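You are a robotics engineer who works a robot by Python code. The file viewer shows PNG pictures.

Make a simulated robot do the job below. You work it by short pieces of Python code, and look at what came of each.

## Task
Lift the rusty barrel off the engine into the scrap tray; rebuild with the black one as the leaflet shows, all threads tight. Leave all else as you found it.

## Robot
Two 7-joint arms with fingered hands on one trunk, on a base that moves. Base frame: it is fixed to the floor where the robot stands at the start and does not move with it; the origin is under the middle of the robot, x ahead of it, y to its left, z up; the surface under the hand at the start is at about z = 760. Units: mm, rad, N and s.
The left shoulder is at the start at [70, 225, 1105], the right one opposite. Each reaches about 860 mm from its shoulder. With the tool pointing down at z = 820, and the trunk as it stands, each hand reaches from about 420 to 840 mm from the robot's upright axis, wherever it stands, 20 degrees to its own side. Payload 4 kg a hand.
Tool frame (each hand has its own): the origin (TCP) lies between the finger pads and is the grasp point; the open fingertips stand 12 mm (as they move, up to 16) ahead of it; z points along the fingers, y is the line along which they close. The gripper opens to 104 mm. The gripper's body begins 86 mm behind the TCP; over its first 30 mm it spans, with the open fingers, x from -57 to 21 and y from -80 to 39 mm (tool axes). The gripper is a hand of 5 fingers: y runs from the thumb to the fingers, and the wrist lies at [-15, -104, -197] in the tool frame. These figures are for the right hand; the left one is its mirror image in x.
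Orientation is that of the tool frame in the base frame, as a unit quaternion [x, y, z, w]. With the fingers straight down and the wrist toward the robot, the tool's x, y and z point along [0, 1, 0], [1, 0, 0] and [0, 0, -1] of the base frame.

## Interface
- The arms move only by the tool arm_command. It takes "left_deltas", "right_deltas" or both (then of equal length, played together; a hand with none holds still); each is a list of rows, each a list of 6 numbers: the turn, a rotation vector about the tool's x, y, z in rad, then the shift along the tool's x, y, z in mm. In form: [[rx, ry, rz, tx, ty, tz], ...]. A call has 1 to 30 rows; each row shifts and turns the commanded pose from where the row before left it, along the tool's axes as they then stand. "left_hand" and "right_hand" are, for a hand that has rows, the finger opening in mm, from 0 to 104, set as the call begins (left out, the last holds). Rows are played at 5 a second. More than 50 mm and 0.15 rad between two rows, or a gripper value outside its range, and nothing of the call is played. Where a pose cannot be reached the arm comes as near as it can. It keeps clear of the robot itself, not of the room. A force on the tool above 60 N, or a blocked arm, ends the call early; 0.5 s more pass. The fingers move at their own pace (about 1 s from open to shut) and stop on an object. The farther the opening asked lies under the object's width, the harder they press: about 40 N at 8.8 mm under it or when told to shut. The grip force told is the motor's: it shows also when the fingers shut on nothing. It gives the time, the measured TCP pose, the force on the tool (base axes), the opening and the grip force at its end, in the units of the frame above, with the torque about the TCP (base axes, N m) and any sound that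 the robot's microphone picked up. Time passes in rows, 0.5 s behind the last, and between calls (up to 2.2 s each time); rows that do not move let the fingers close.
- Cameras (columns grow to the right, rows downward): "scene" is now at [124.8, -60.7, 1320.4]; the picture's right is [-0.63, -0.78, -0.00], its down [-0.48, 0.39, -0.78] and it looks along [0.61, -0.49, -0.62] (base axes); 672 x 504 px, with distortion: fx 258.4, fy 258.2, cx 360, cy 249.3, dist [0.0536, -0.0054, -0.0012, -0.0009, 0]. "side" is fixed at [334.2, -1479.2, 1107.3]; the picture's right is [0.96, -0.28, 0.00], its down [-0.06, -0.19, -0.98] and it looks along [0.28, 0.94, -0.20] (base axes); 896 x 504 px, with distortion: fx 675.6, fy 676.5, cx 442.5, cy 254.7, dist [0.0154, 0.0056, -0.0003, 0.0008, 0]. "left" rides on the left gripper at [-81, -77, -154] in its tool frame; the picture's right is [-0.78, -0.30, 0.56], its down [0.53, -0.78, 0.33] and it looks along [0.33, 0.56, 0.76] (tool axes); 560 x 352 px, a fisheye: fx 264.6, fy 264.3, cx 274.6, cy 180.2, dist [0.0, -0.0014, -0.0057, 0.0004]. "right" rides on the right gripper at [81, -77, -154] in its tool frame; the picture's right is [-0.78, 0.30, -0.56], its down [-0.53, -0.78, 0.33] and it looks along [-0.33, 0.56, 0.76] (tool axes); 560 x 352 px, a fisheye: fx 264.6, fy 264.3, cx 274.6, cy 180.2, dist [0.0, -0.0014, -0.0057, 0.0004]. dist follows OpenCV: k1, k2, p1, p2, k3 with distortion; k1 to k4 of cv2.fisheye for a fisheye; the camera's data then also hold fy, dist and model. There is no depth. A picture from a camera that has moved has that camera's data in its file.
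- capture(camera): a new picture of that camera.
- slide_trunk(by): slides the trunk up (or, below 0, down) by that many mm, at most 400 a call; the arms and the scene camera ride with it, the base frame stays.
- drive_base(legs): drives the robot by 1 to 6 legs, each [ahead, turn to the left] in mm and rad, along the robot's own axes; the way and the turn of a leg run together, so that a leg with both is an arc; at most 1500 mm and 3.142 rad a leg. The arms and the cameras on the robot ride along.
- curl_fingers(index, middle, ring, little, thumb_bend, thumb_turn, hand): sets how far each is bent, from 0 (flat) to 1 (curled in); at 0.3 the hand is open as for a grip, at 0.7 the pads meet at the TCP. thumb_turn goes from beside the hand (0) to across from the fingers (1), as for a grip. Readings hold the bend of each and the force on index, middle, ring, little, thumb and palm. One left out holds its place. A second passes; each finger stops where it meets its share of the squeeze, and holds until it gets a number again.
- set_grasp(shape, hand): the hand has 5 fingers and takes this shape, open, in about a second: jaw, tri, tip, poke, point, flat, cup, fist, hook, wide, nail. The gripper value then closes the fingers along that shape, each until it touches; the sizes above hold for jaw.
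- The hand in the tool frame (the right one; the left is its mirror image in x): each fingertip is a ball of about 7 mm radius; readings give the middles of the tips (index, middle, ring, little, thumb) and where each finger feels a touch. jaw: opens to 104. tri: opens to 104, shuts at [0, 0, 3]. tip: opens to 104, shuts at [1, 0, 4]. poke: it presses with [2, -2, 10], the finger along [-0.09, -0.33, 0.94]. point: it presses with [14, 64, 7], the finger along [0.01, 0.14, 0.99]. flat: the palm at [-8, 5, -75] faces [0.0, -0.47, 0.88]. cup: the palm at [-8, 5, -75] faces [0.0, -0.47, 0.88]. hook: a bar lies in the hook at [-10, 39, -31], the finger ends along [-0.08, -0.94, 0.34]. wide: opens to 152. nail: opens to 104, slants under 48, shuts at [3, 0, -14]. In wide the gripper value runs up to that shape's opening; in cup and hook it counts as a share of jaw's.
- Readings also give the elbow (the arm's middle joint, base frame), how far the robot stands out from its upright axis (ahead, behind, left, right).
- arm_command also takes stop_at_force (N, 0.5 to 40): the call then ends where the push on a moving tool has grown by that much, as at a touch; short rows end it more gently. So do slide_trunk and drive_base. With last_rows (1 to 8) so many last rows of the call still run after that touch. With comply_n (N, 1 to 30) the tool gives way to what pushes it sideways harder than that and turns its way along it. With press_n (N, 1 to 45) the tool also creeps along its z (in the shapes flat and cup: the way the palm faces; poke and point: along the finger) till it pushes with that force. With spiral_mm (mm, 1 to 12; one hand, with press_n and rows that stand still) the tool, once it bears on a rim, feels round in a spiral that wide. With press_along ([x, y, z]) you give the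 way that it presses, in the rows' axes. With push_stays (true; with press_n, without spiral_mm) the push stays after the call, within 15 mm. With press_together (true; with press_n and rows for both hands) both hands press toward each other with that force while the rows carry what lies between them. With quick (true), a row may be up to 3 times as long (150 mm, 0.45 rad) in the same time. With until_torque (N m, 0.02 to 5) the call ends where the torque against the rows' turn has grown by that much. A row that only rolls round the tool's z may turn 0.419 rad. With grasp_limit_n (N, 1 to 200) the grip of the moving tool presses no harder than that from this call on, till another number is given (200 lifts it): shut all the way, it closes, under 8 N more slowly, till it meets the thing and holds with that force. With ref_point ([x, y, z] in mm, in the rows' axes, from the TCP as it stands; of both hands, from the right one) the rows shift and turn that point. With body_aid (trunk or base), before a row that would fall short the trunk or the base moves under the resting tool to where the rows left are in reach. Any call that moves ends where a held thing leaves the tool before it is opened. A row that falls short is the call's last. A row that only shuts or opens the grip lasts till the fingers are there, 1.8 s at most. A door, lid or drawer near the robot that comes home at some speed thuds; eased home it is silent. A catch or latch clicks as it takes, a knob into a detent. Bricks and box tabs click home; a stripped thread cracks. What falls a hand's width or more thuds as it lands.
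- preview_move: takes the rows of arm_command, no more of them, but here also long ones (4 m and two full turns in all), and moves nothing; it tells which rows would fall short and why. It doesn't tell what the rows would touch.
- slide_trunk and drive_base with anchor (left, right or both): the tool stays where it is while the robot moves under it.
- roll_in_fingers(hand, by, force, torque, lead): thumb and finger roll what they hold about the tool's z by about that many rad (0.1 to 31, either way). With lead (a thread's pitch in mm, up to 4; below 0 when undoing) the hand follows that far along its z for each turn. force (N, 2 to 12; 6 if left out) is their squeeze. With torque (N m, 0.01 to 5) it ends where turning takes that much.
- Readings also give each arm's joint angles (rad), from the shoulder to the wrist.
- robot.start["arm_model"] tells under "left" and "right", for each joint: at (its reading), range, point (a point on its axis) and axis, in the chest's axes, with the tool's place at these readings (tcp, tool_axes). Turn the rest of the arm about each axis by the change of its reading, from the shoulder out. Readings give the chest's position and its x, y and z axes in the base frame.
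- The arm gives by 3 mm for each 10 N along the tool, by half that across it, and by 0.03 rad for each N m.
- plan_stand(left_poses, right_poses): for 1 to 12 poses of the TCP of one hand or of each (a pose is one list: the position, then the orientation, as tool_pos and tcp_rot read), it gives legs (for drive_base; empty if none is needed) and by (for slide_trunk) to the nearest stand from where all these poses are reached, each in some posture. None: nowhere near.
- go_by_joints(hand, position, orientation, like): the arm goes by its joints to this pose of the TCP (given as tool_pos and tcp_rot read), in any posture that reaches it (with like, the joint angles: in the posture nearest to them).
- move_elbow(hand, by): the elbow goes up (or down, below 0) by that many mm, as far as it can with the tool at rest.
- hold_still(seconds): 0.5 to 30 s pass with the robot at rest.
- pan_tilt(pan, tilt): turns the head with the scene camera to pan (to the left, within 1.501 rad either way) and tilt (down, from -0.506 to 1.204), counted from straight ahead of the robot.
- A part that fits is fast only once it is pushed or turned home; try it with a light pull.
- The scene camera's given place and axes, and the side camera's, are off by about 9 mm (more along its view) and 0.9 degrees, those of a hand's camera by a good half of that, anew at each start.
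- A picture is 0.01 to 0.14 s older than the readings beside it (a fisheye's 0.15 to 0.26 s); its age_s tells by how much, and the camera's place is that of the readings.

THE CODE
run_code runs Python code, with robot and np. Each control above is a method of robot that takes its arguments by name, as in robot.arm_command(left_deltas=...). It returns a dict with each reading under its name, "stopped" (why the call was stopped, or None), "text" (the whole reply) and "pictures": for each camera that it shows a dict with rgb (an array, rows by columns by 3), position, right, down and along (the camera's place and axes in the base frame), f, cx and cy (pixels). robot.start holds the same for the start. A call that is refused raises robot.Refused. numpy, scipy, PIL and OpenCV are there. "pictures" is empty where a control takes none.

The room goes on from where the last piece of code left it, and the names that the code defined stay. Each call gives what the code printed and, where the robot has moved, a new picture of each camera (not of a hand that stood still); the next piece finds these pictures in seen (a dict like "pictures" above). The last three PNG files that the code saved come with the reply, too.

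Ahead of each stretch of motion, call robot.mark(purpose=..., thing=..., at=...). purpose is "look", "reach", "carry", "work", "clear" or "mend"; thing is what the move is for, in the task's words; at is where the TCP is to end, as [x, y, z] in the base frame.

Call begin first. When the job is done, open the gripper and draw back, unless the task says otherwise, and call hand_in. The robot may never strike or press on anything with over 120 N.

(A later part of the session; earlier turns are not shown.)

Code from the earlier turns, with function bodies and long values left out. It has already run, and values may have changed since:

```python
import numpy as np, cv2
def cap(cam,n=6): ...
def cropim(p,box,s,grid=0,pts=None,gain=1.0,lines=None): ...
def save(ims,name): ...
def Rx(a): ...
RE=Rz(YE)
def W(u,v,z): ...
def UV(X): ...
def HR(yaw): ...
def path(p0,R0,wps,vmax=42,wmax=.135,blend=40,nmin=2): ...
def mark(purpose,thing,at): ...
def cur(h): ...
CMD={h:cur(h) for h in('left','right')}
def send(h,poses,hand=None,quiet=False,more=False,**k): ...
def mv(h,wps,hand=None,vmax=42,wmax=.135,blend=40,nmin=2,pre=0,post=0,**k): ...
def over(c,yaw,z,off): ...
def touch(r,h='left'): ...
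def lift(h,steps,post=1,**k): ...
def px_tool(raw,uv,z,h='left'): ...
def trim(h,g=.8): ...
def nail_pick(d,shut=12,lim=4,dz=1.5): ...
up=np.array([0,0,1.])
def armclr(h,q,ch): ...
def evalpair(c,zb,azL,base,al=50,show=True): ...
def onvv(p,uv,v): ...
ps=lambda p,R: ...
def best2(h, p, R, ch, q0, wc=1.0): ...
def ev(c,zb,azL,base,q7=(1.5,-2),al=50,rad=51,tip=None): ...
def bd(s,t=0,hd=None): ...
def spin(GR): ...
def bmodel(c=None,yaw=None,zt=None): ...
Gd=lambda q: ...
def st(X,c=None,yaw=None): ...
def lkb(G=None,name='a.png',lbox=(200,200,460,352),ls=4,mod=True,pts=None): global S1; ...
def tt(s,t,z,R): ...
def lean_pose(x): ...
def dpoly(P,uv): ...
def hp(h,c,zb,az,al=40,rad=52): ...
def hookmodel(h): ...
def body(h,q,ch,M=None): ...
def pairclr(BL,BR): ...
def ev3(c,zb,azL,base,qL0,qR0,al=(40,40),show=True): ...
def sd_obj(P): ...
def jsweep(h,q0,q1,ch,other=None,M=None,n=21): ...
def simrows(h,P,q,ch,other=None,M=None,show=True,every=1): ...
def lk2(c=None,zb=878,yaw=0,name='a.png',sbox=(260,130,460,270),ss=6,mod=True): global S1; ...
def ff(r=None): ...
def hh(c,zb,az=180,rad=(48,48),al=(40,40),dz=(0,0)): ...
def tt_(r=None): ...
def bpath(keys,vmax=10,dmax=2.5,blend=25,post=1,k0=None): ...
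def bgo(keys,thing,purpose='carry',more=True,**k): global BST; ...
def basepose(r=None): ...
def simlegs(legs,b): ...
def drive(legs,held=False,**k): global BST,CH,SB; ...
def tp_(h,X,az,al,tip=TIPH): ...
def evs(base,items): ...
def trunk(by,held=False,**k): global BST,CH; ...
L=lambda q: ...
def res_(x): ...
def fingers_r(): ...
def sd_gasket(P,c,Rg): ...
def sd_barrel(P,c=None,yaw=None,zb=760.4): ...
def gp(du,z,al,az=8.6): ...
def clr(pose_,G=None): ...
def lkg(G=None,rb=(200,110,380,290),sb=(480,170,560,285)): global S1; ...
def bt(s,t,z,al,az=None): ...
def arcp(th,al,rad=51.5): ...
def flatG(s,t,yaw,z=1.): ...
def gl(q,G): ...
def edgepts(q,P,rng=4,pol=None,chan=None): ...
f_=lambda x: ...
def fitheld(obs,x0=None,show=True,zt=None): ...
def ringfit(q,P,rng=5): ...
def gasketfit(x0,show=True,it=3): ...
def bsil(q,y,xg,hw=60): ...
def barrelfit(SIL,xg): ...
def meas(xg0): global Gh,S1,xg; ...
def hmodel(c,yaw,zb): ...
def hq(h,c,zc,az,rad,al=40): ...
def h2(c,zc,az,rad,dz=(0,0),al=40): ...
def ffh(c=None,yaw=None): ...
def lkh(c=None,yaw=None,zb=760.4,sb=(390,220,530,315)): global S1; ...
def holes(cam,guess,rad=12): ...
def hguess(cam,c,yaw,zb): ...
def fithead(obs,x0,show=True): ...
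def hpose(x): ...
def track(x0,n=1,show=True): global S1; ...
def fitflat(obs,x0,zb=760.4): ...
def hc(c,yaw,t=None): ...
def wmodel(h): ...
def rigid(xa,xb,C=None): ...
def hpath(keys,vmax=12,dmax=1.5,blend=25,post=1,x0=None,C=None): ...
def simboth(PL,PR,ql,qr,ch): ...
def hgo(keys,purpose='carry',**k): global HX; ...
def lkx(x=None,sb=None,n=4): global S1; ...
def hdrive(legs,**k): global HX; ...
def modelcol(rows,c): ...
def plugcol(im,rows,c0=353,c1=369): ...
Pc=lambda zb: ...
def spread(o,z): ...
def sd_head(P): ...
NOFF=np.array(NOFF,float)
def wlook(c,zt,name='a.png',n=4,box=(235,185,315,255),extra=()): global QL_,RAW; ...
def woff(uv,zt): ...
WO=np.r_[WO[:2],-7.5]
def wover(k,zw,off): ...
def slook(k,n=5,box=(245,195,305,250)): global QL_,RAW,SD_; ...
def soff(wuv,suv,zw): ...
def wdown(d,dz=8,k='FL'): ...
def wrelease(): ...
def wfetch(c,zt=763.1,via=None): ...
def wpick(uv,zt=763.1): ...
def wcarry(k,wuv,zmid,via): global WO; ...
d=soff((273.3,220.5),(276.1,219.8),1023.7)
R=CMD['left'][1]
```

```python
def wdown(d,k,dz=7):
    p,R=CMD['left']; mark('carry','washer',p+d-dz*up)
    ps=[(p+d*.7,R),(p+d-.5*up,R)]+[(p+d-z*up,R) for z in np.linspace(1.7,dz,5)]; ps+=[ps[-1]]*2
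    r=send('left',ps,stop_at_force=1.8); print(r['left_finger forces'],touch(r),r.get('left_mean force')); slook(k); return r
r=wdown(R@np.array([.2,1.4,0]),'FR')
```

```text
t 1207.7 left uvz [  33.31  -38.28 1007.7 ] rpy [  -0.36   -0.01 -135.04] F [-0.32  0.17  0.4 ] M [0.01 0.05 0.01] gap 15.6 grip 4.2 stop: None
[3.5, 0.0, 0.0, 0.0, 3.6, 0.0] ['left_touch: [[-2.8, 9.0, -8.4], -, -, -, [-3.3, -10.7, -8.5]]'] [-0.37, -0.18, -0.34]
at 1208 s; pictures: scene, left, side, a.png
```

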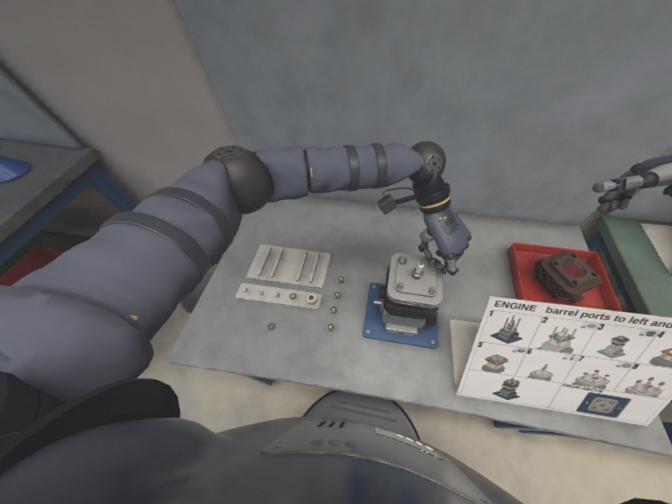

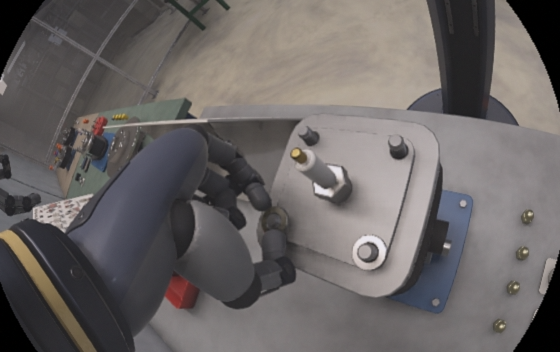

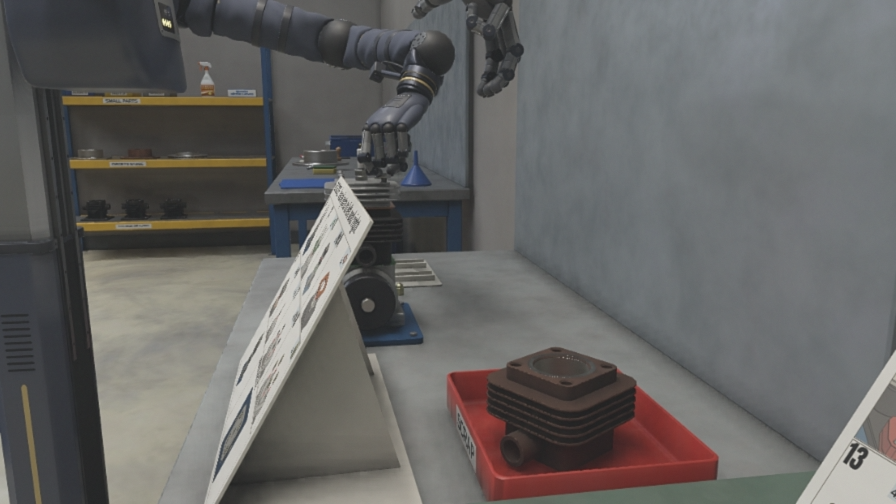

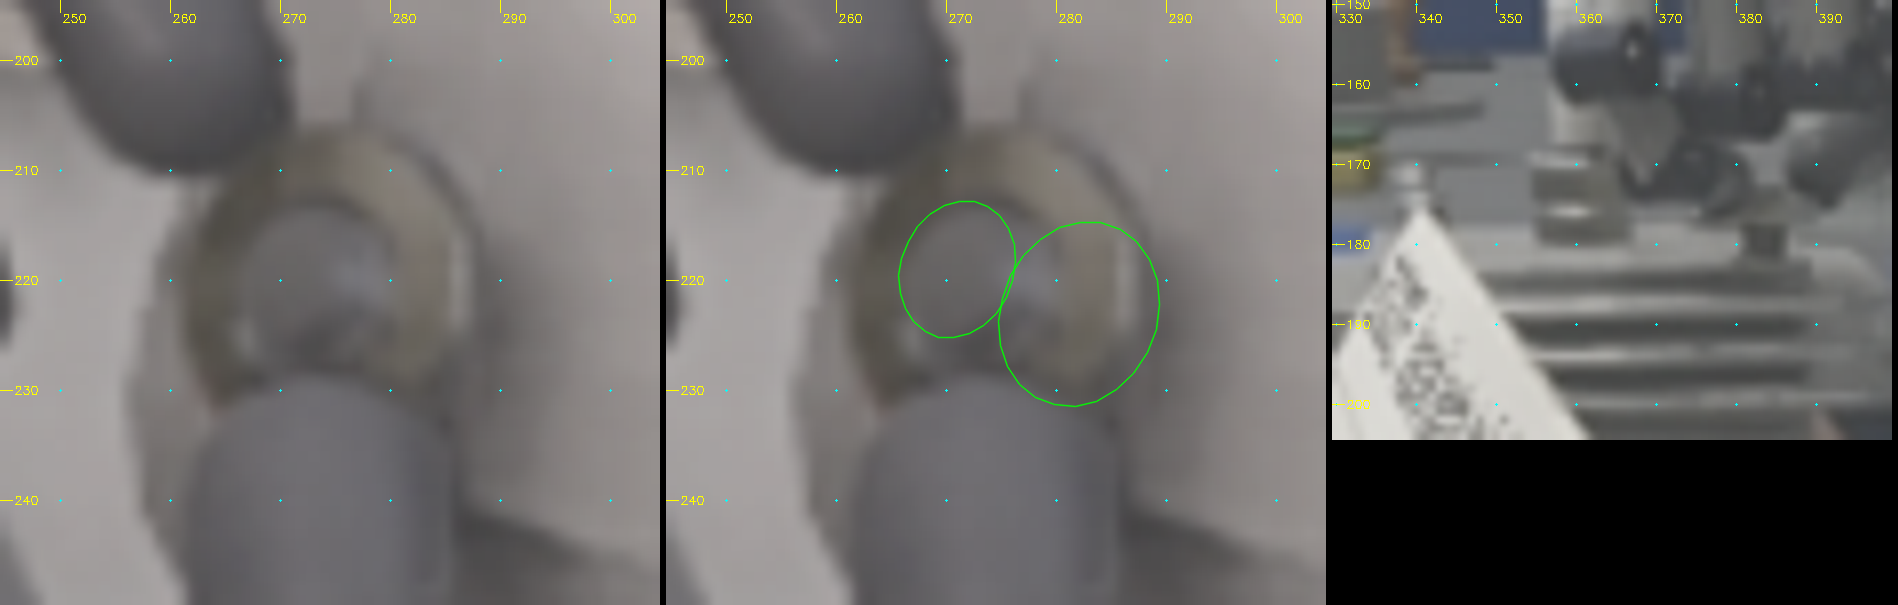

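```python
def wseat(dz=7.5,d=np.zeros(3)):
    p,R=CMD['left']; mark('carry','washer',p+d-dz*up)
    r=send('left',[(p+d-z*up,R) for z in np.linspace(dz/4,dz,4)]+[(p+d-dz*up,R)],stop_at_force=2.5); print(r['left_finger forces']); return r
r=wseat(); r=wrelease(); q=cap('left',2); save([cropim(q,(235,185,335,275),7,10,None,1.4)],'b.png')
r=wfetch((-92.5,363.5),via=[(W(60,20,1075),HR(-110)),(W(20,150,1065),HR(-60))])
```

```text
t 1209.1 left uvz [  34.48  -38.85 1000.2 ] rpy [  -0.36   -0.01 -135.04] F [-0.61  0.03 -0.5 ] M [ 0.   -0.02  0.  ] gap 15.5 grip 4.2 stop: None
[4.1, 0.0, 0.0, 0.0, 4.2, 0.0]
t 1211.3 left uvz [  36.27  -42.28 1033.6 ] rpy [  -0.36   -0.01 -135.04] F [-0.11 -0.82  0.5 ] M [-0.03  0.02  0.01] gap 25.5 grip 0.0 stop: None
[0.0, 0.0, 0.0, 0.0, 0.1, 0.1]
t 1216.4 left uvz [-91.95 364.51 759.5 ] rpy [  0.41   0.31 -44.91] F [ 0.8   0.09 -0.4 ] M [ 0.01  0.04 -0.02] gap 24.4 grip 0.0 stop: None
at 1216 s; pictures: scene, left, side, b.png, a.png
```

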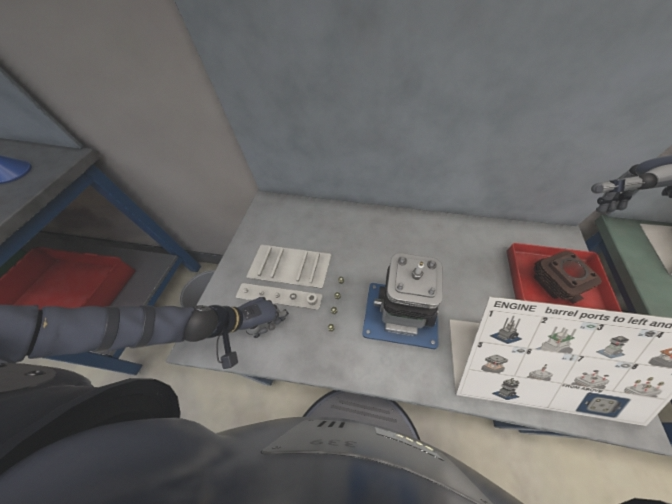

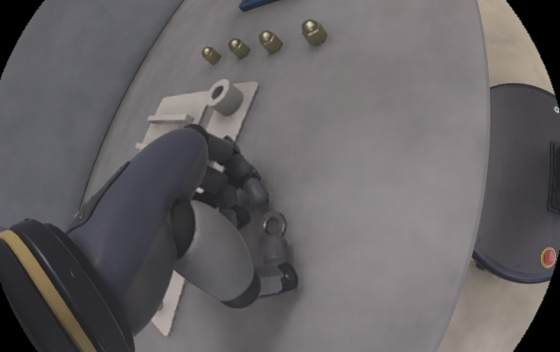

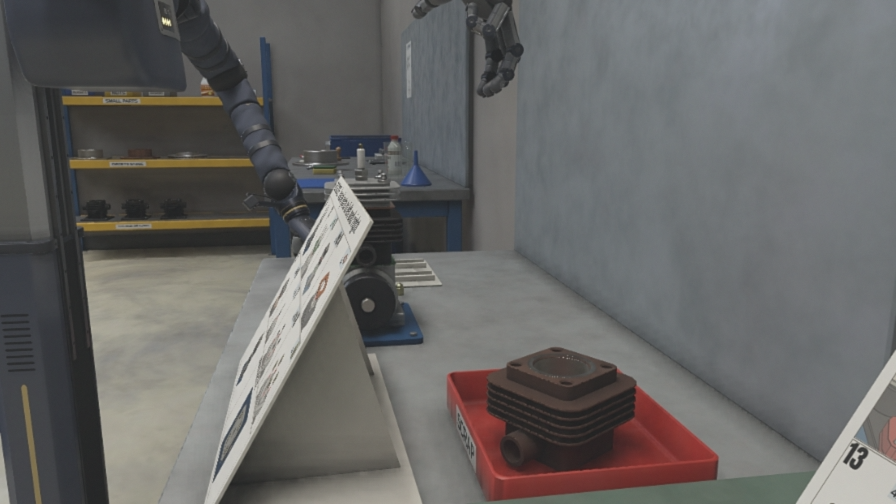

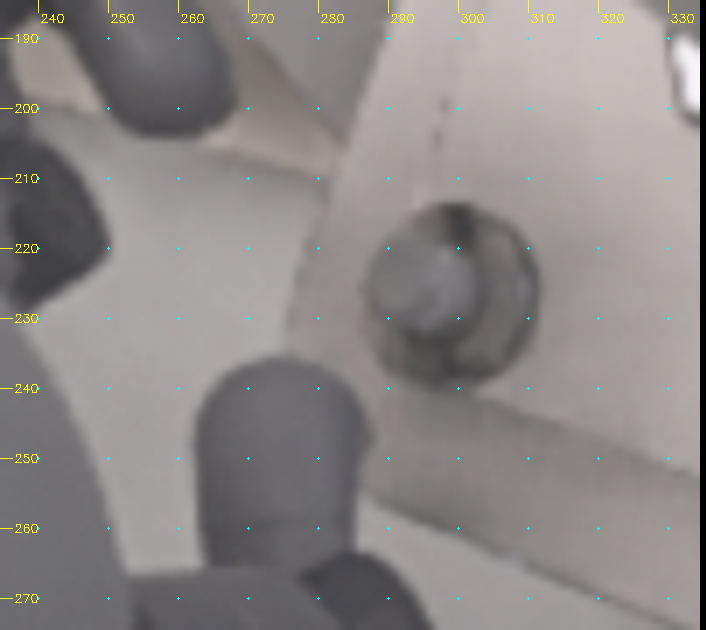

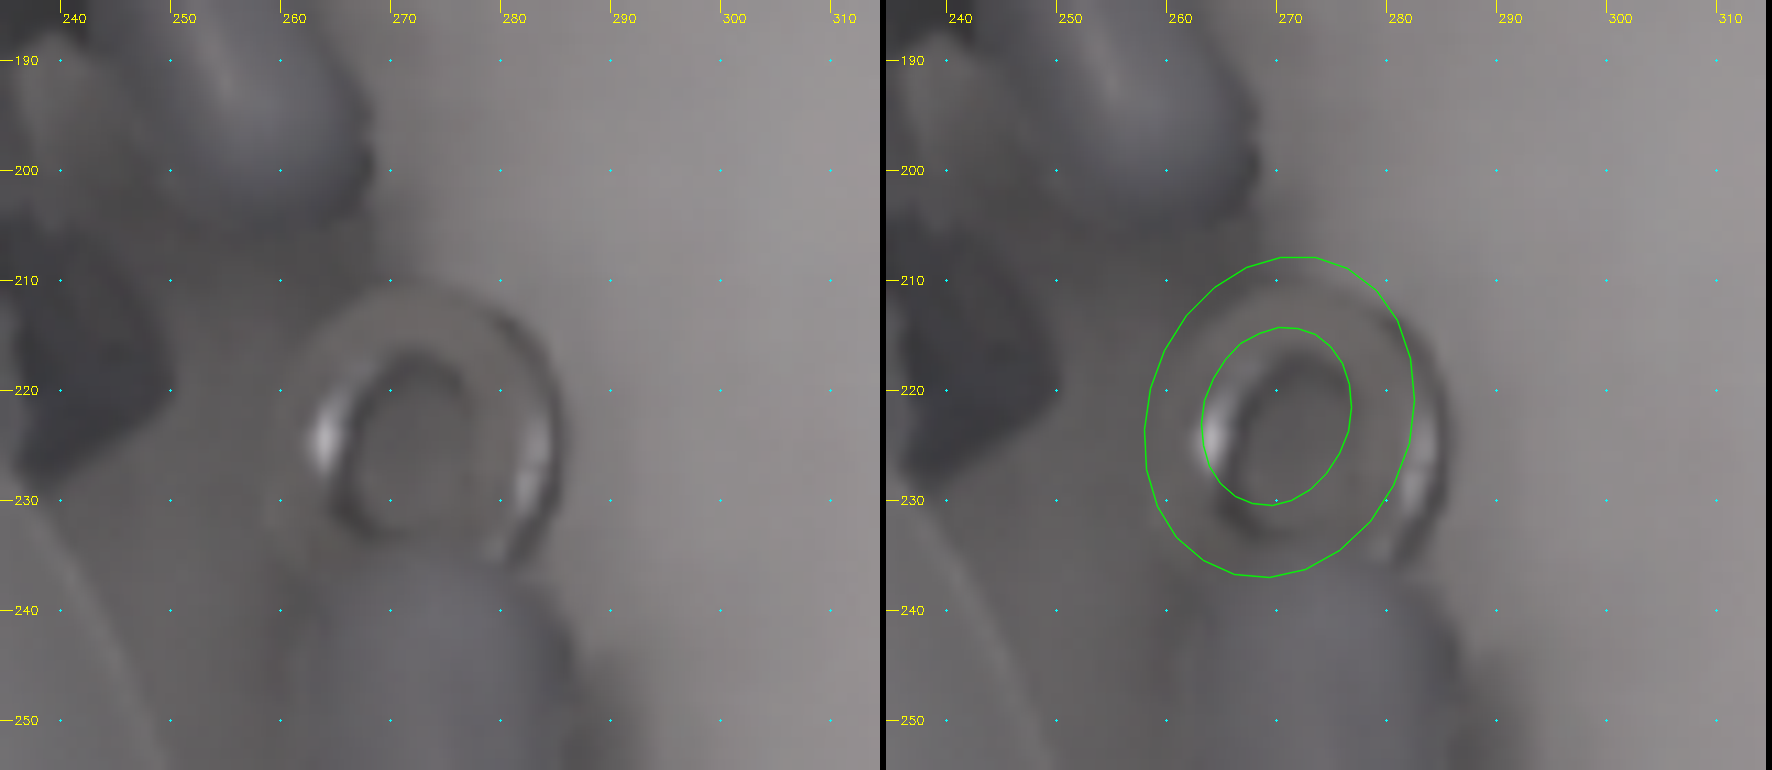

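```python
r=wpick((270.8,224.7))
```

```text
tool [ 1.1 -0.6 -4.3] world [-93.9 364.8 763.1]
t 1218.7 left uvz [-87.75 367.49 752.7 ] rpy [  0.41   0.31 -44.91] F [-0.1   0.89  3.2 ] M [-0.04  0.02  0.03] gap 23.8 grip 0.1 stop: None
[3.2, 0.1, 0.0, 0.0, 0.0, 0.0] ['left_touch: [[-6.5, 14.8, -7.3], -, -, -, -]']
t 1220.1 left uvz [-88.19 367.84 753.2 ] rpy [  0.4    0.31 -45.05] F [-0.02  0.2   3.1 ] M [-0.02  0.01 -0.03] gap 15.9 grip 3.0 stop: None
[3.9, 0.1, 0.1, 0.0, 4.1, 0.0] ['left_touch: [[-4.5, 10.4, -10.7], -, -, -, [-5.3, -10.0, -8.5]]']
t 1221.5 left uvz [-87.44 367.42 787.  ] rpy [  0.4    0.31 -45.05] F [-0.43 -0.65  0.9 ] M [ 0.01  0.03 -0.02] gap 14.6 grip 2.6 stop: None
[2.3, 0.0, 0.0, 0.0, 2.2, 0.1] ['left_touch: [[-4.9, 9.4, -8.3], -, -, -, [-5.7, -10.7, -8.5]]']
at 1222 s; pictures: scene, left, side, a.png
```

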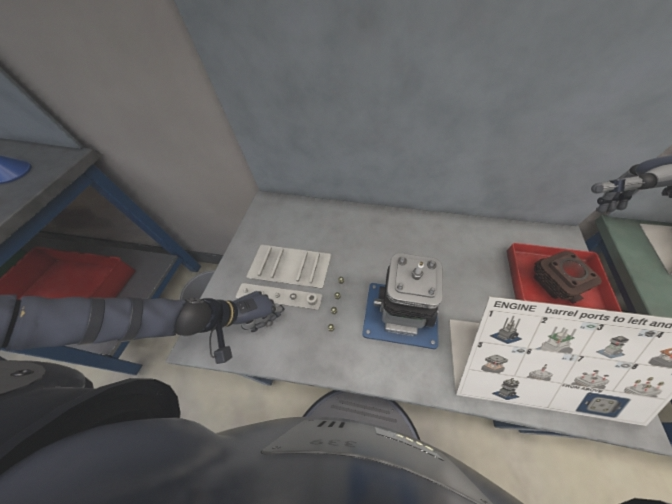

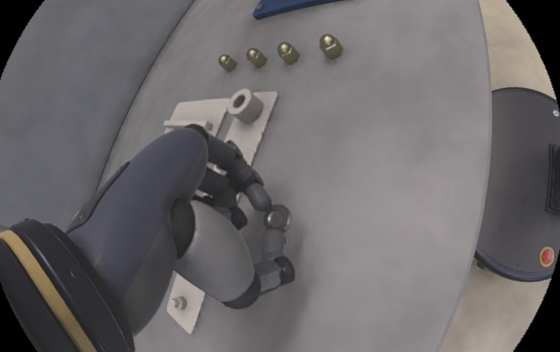

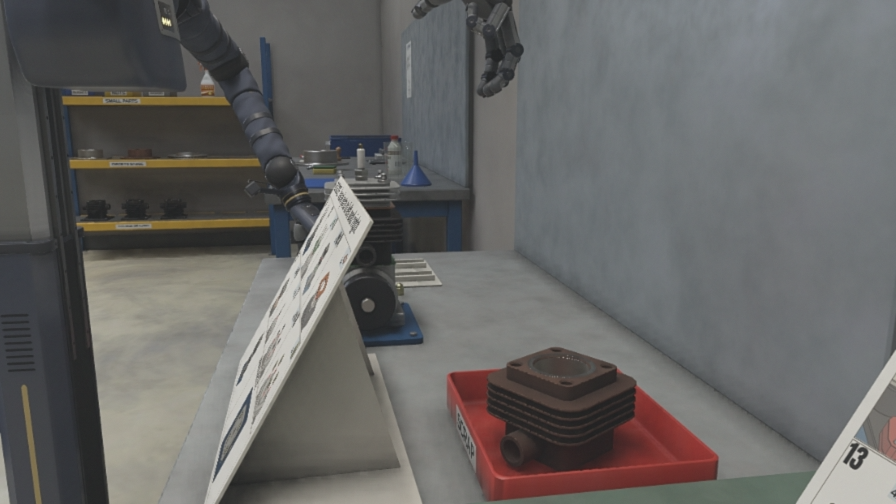

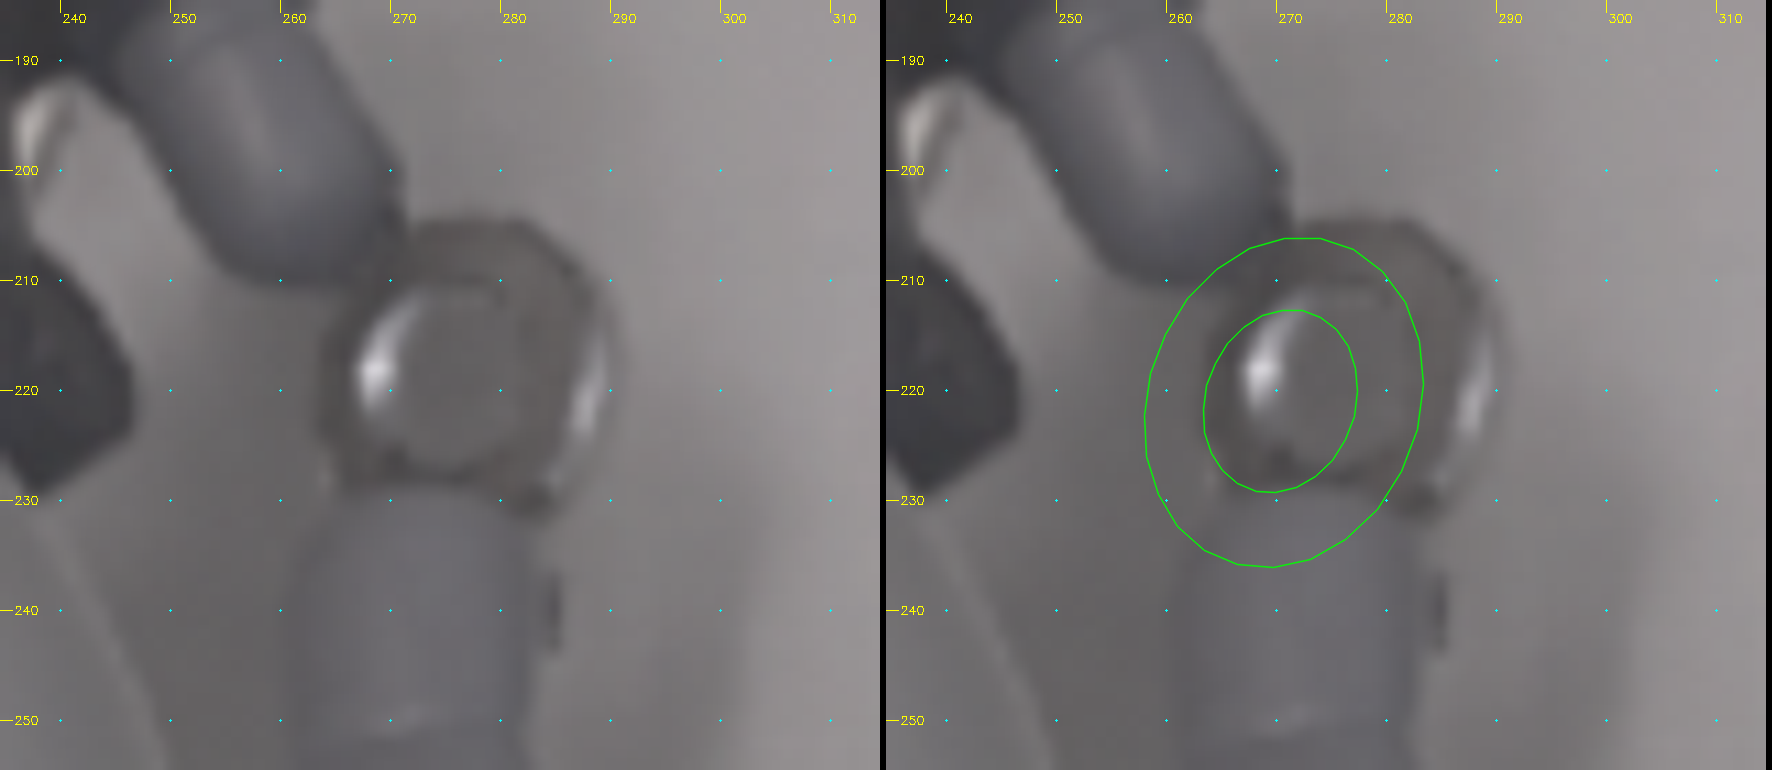

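```python
r=wcarry('NR',(276,219),-8.4,[(W(-45,150,1068),HR(-60)),(W(-50,20,1078),HR(-82)@Rx(-3))])
```

```text
[-6.9 -1.7 -8.4]
23
t 1226.2 left uvz [ -26.82  -34.96 1017.5 ] rpy [ -0.65  -4.2  -88.03] F [ 1.18  0.23 -0.1 ] M [ 0.01 -0.01  0.02] gap 13.9 grip 4.3 stop: None
    ff [3.7, 0.0, 0.0, 0.1, 3.8, 0.0] tips [-2.9, 14.4, -13.3] [-1.6, -15.6, -14.9] q [1.354, 0.386, -1.714, 1.906, 1.251, -0.709, 0.086] elbow [ -28.69  391.21 1254.1 ] chest z 1324.5 ['f: [3.142, -2.618]']
['left_touch: [[-4.6, 9.7, -6.8], -, -, -, [-5.2, -11.0, -7.0]]']
at 1226 s; pictures: scene, left, side, a.png
```

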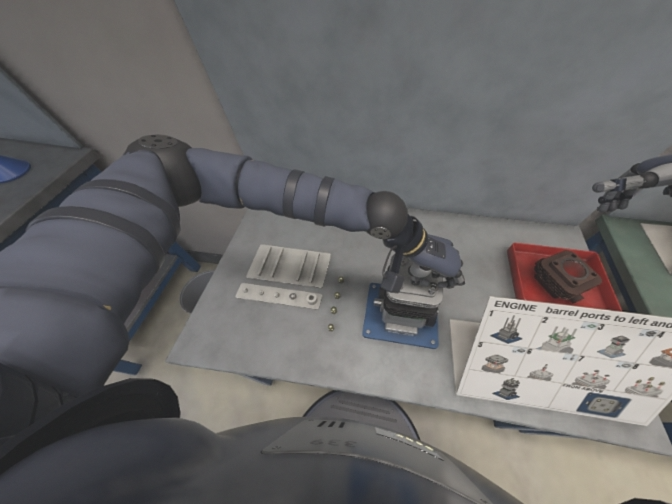

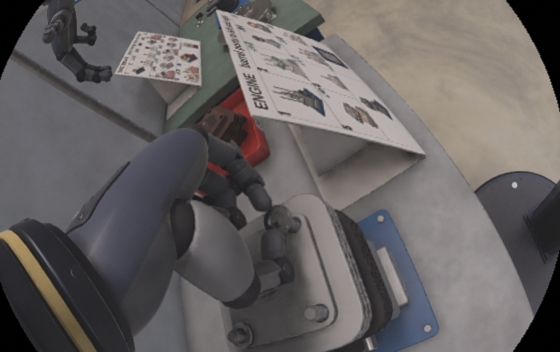

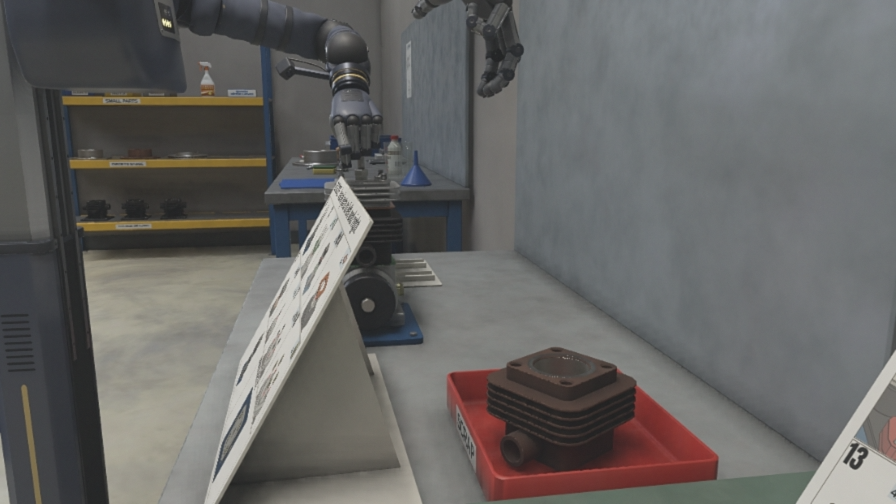

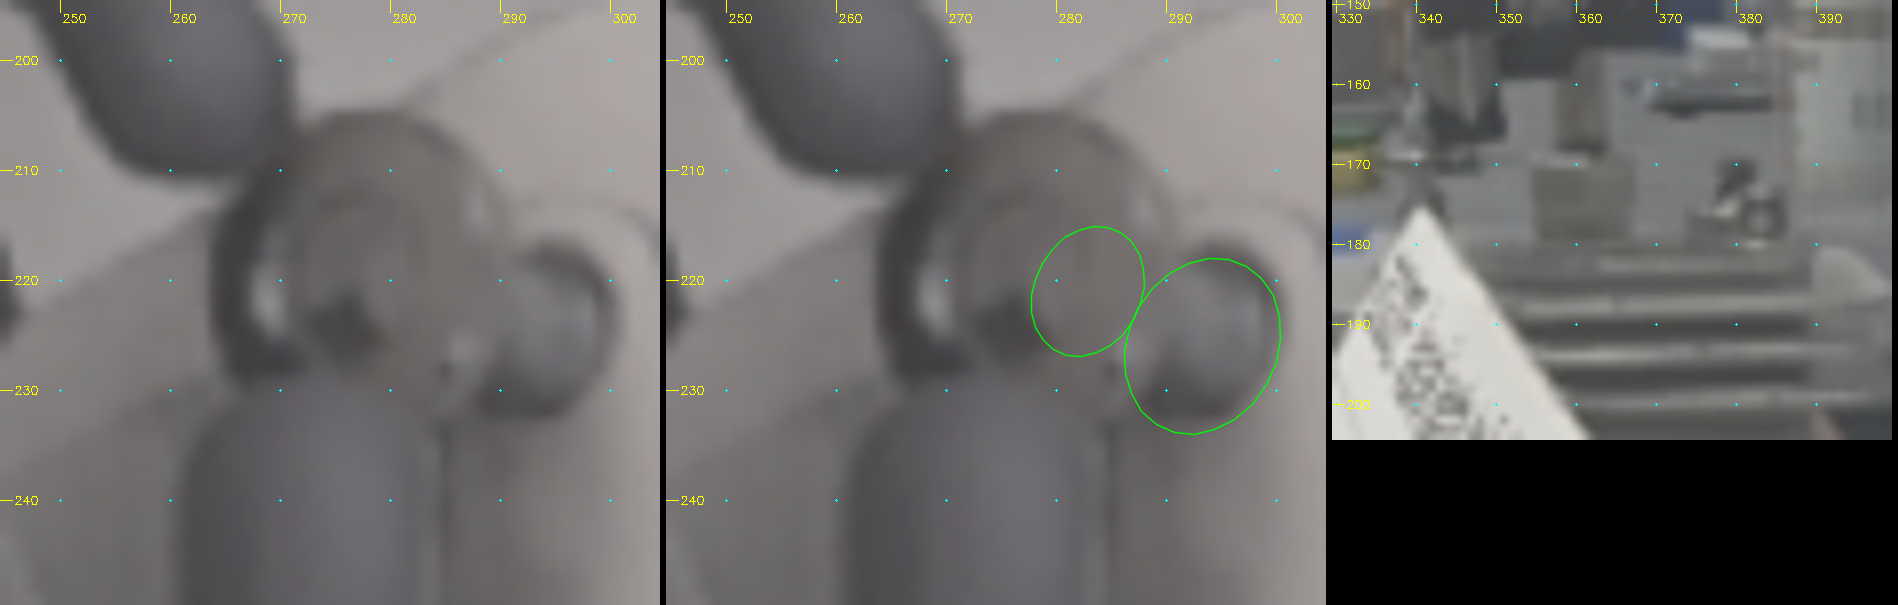

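```python
for zw in (1025.5,1027): d=soff((276.5,219.5),(283.2,219.5),zw)
d=soff((276.5,219.5),(283.2,219.5),1026.3); R=CMD['left'][1]; print('tool',np.round(R.T@d,2),'cmd',np.round(UV(CMD['left'][0]),1))
```

```text
washer [ -32.6  -34.  1025.5] stud [ -34.4  -34.9 1019.5] shift [-1.78 -0.95  0.  ] tcp [ -26.6  -35.2 1017.7]
washer [ -33.4  -33.1 1027. ] stud [ -34.4  -34.9 1019.5] shift [-0.98 -1.85  0.  ] tcp [ -26.6  -35.2 1017.7]
washer [ -33.1  -33.5 1026.3] stud [ -34.4  -34.9 1019.5] shift [-1.35 -1.43  0.  ] tcp [ -26.6  -35.2 1017.7]
tool [-1.4   1.38  0.1 ] cmd [ -26.8  -36.2 1016.7]
at 1226 s; pictures: none, as the robot has not moved
```

```python
r=wdown(d,'NR',9)
```

```text
t 1227.9 left uvz [ -27.57  -34.54 1013.2 ] rpy [ -0.54  -4.33 -88.04] F [-0.46  1.46 -0.3 ] M [-0.01 -0.02 -0.02] gap 13.5 grip 3.4 stop: stopped in row 6 (left hand): the force on the tool changed by as much as was asked; the commanded pose now li
[3.1, 0.0, 0.0, 0.0, 4.3, 0.0] ['left_touch: [[-5.1, 9.7, -6.6], -, -, -, [-5.4, -11.4, -7.5]]'] None
at 1228 s; pictures: scene, left, side, a.png
```

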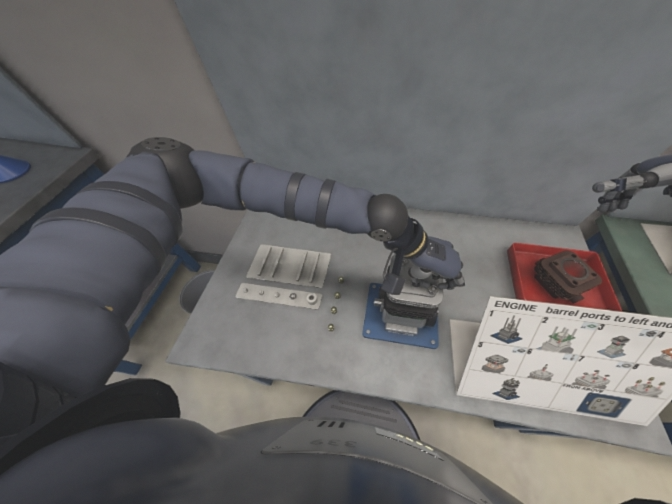

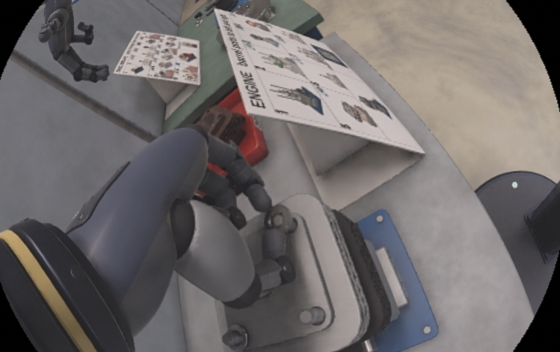

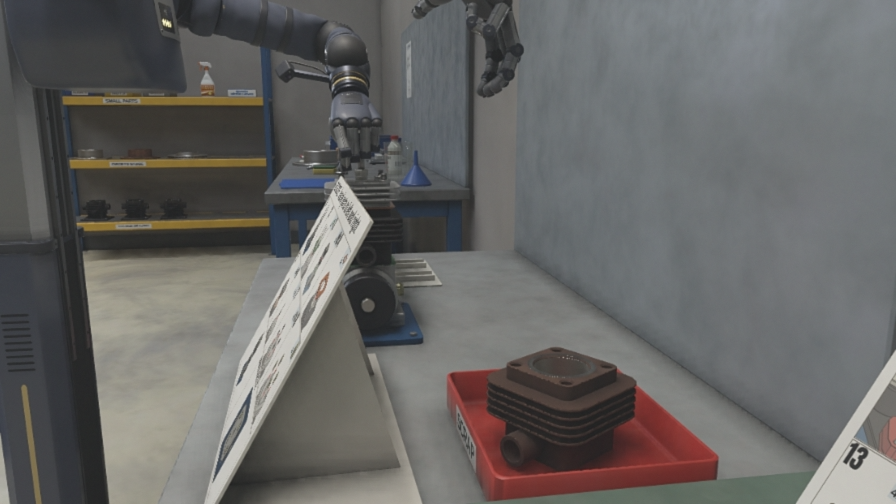

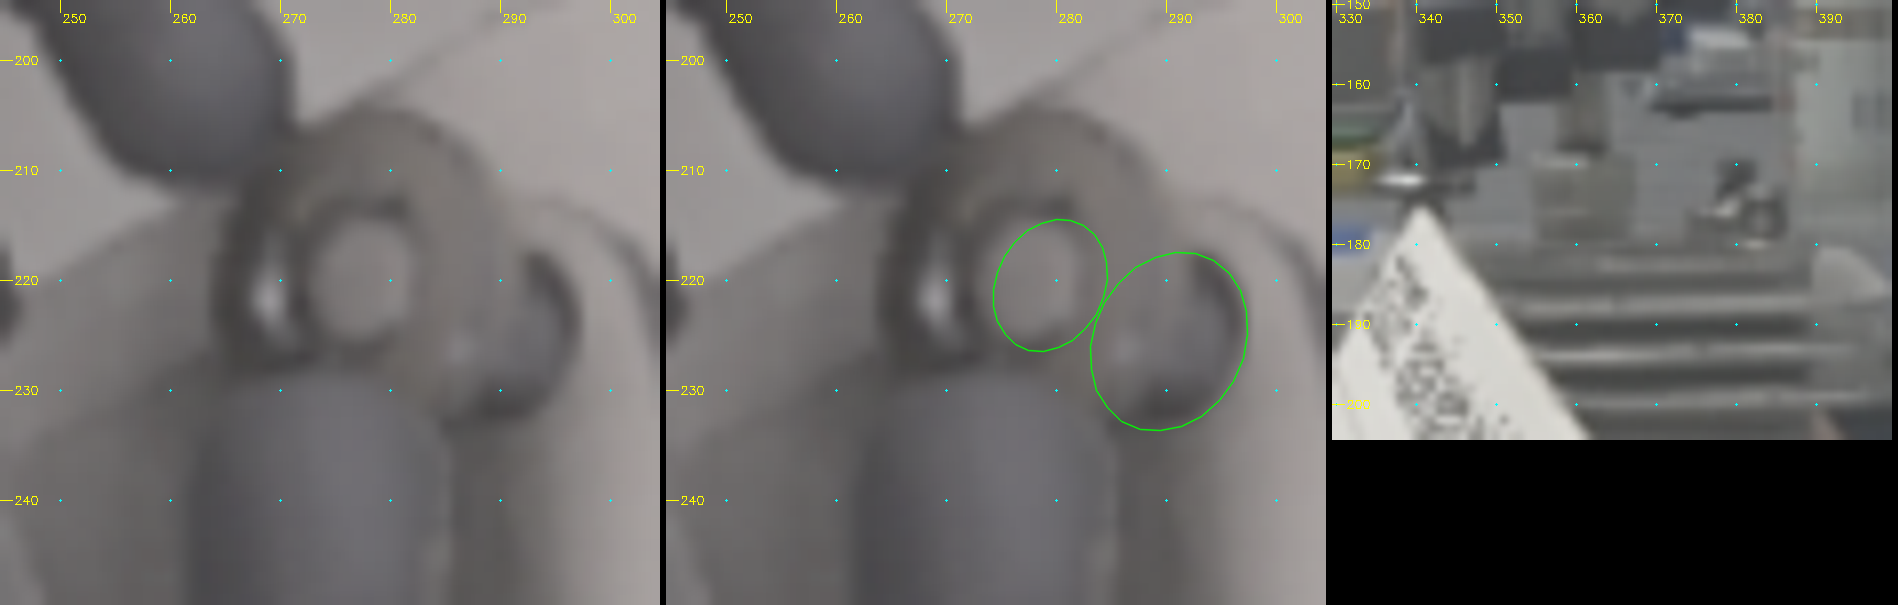

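```python
p,R=CMD['left']; d=RE@np.array([0,.4,0]); mark('carry','washer',p+d-6*up)
r=send('left',[(p+d-z*up,R) for z in (1,2.2,3.5,5,6,6,6)],stop_at_force=2.5); print(r['left_finger forces'],touch(r),r.get('left_mean force')); slook('NR')
```

```text
t 1229.5 left uvz [ -27.93  -35.79 1007.  ] rpy [ -0.54  -4.33 -88.04] F [0.48 0.25 0.5 ] M [-0.02  0.02  0.01] gap 13.5 grip 3.2 stop: None
[3.7, 0.0, 0.0, 0.1, 4.3, 0.0] ['left_touch: [[-5.4, 10.1, -7.3], -, -, -, [-4.7, -10.0, -7.5]]'] [-0.12, 0.62, 0.01]
at 1230 s; pictures: scene, left, side, a.png
```

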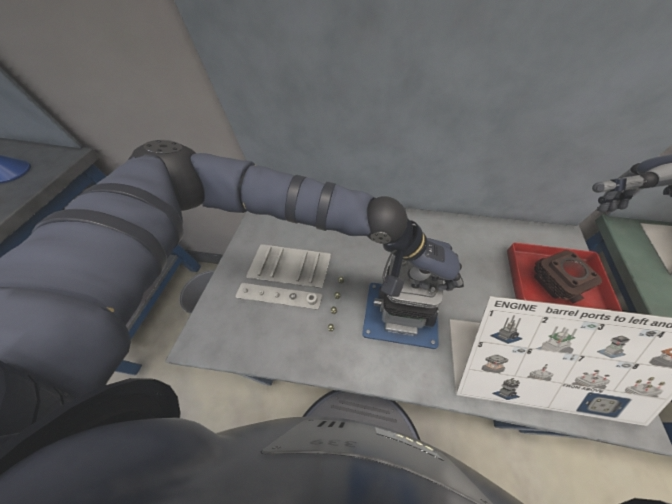

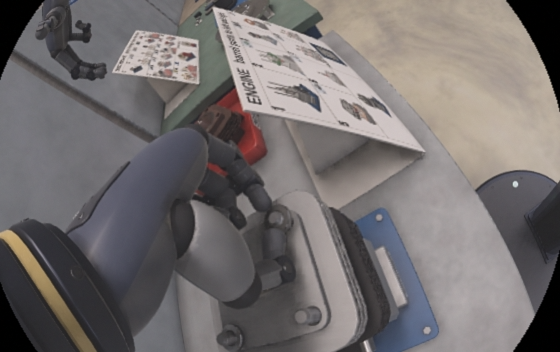

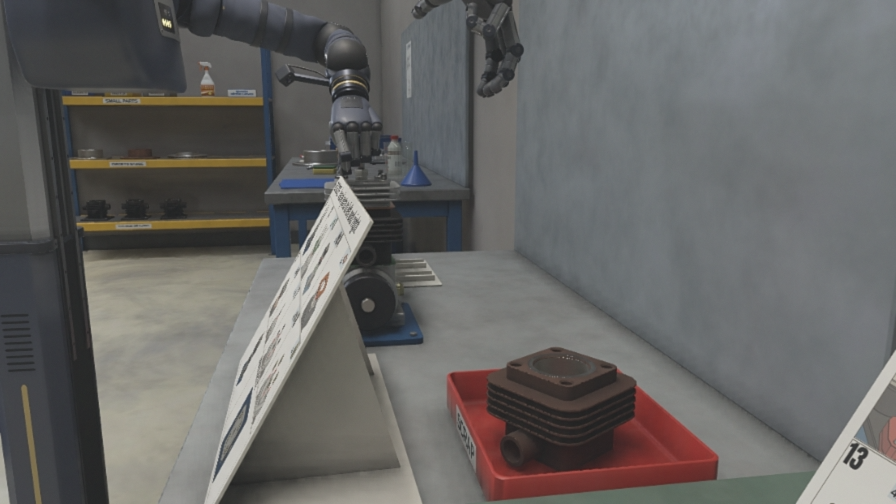

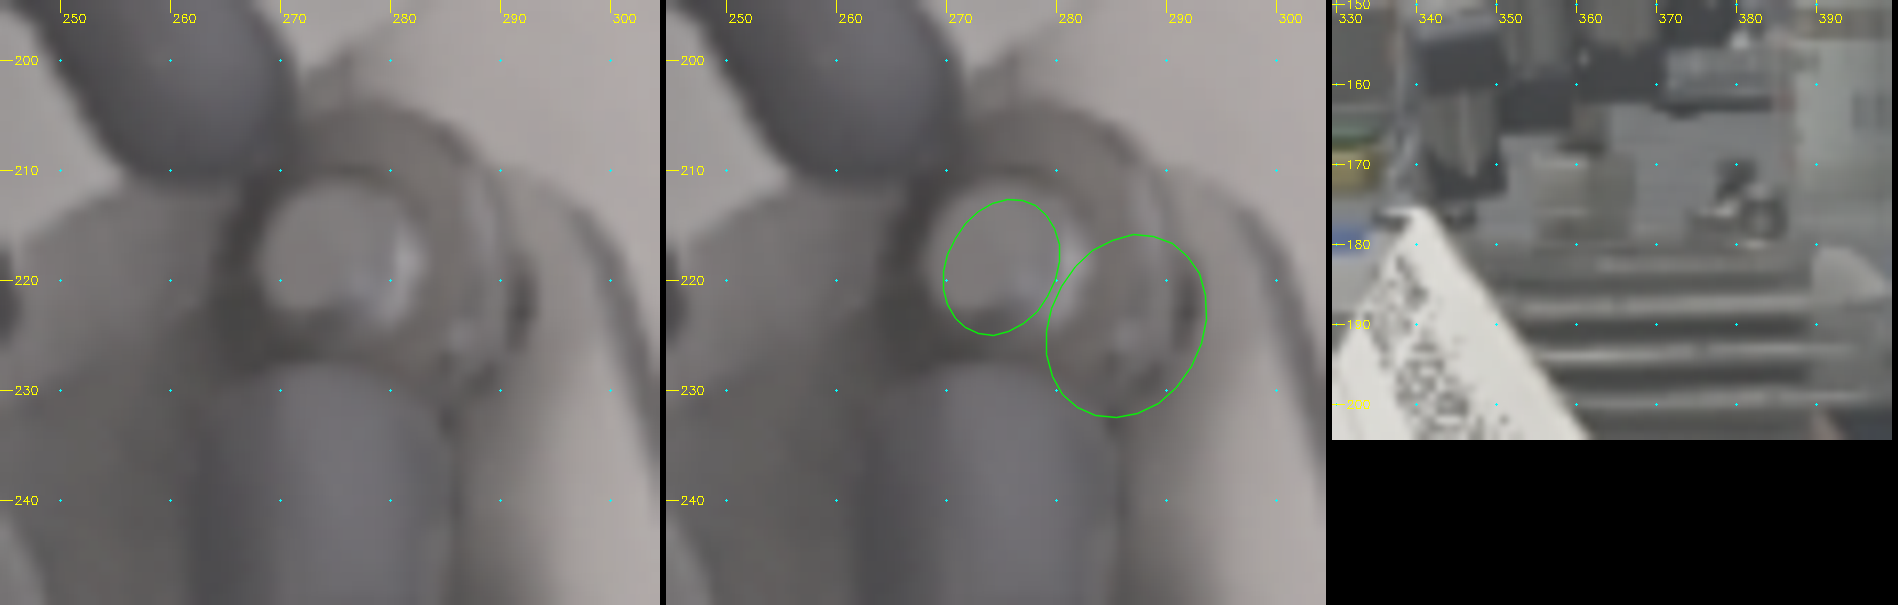

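```python
r=wseat(6); r=wrelease(); q=cap('left',2); save([cropim(q,(235,185,335,275),7,10,None,1.4)],'b.png')
p,R=CMD['left']; cP=(2,327); tg=over(W(*cP,0),-45,784,NOFF); mark('reach','washer',tg[0])
r=mv('left',[(np.r_[p[:2],1076],R),(W(-45,60,1078),HR(-75)),(W(-20,200,1040),HR(-52)),(np.r_[tg[0][:2],890],tg[1]),tg],hand=24,blend=35,vmax=42,post=3)
wlook(W(*cP,0),774.5,box=(245,185,325,260))
```

```text
t 1230.7 left uvz [ -27.77  -37.28 1003.2 ] rpy [ -0.54  -4.33 -88.04] F [ 0.59  1.07 -0.9 ] M [ 0.03  0.03 -0.01] gap 13.2 grip 3.3 stop: None
[3.4, 0.1, 0.1, 0.0, 4.7, 0.1]
t 1232.9 left uvz [ -27.33  -35.82 1032.6 ] rpy [ -0.54  -4.33 -88.04] F [0.07 0.31 0.4 ] M [ 0.02 -0.04  0.02] gap 25.1 grip 0.1 stop: None
[0.1, 0.0, 0.0, 0.0, 0.2, 0.1]
t 1236.8 left uvz [  3.82 327.29 784.4 ] rpy [  0.31   0.11 -45.05] F [-0.63  0.23  0.  ] M [ 0.02 -0.01  0.  ] gap 24.9 grip 0.1 stop: None
at 1237 s; pictures: scene, left, side, b.png, a.png
```

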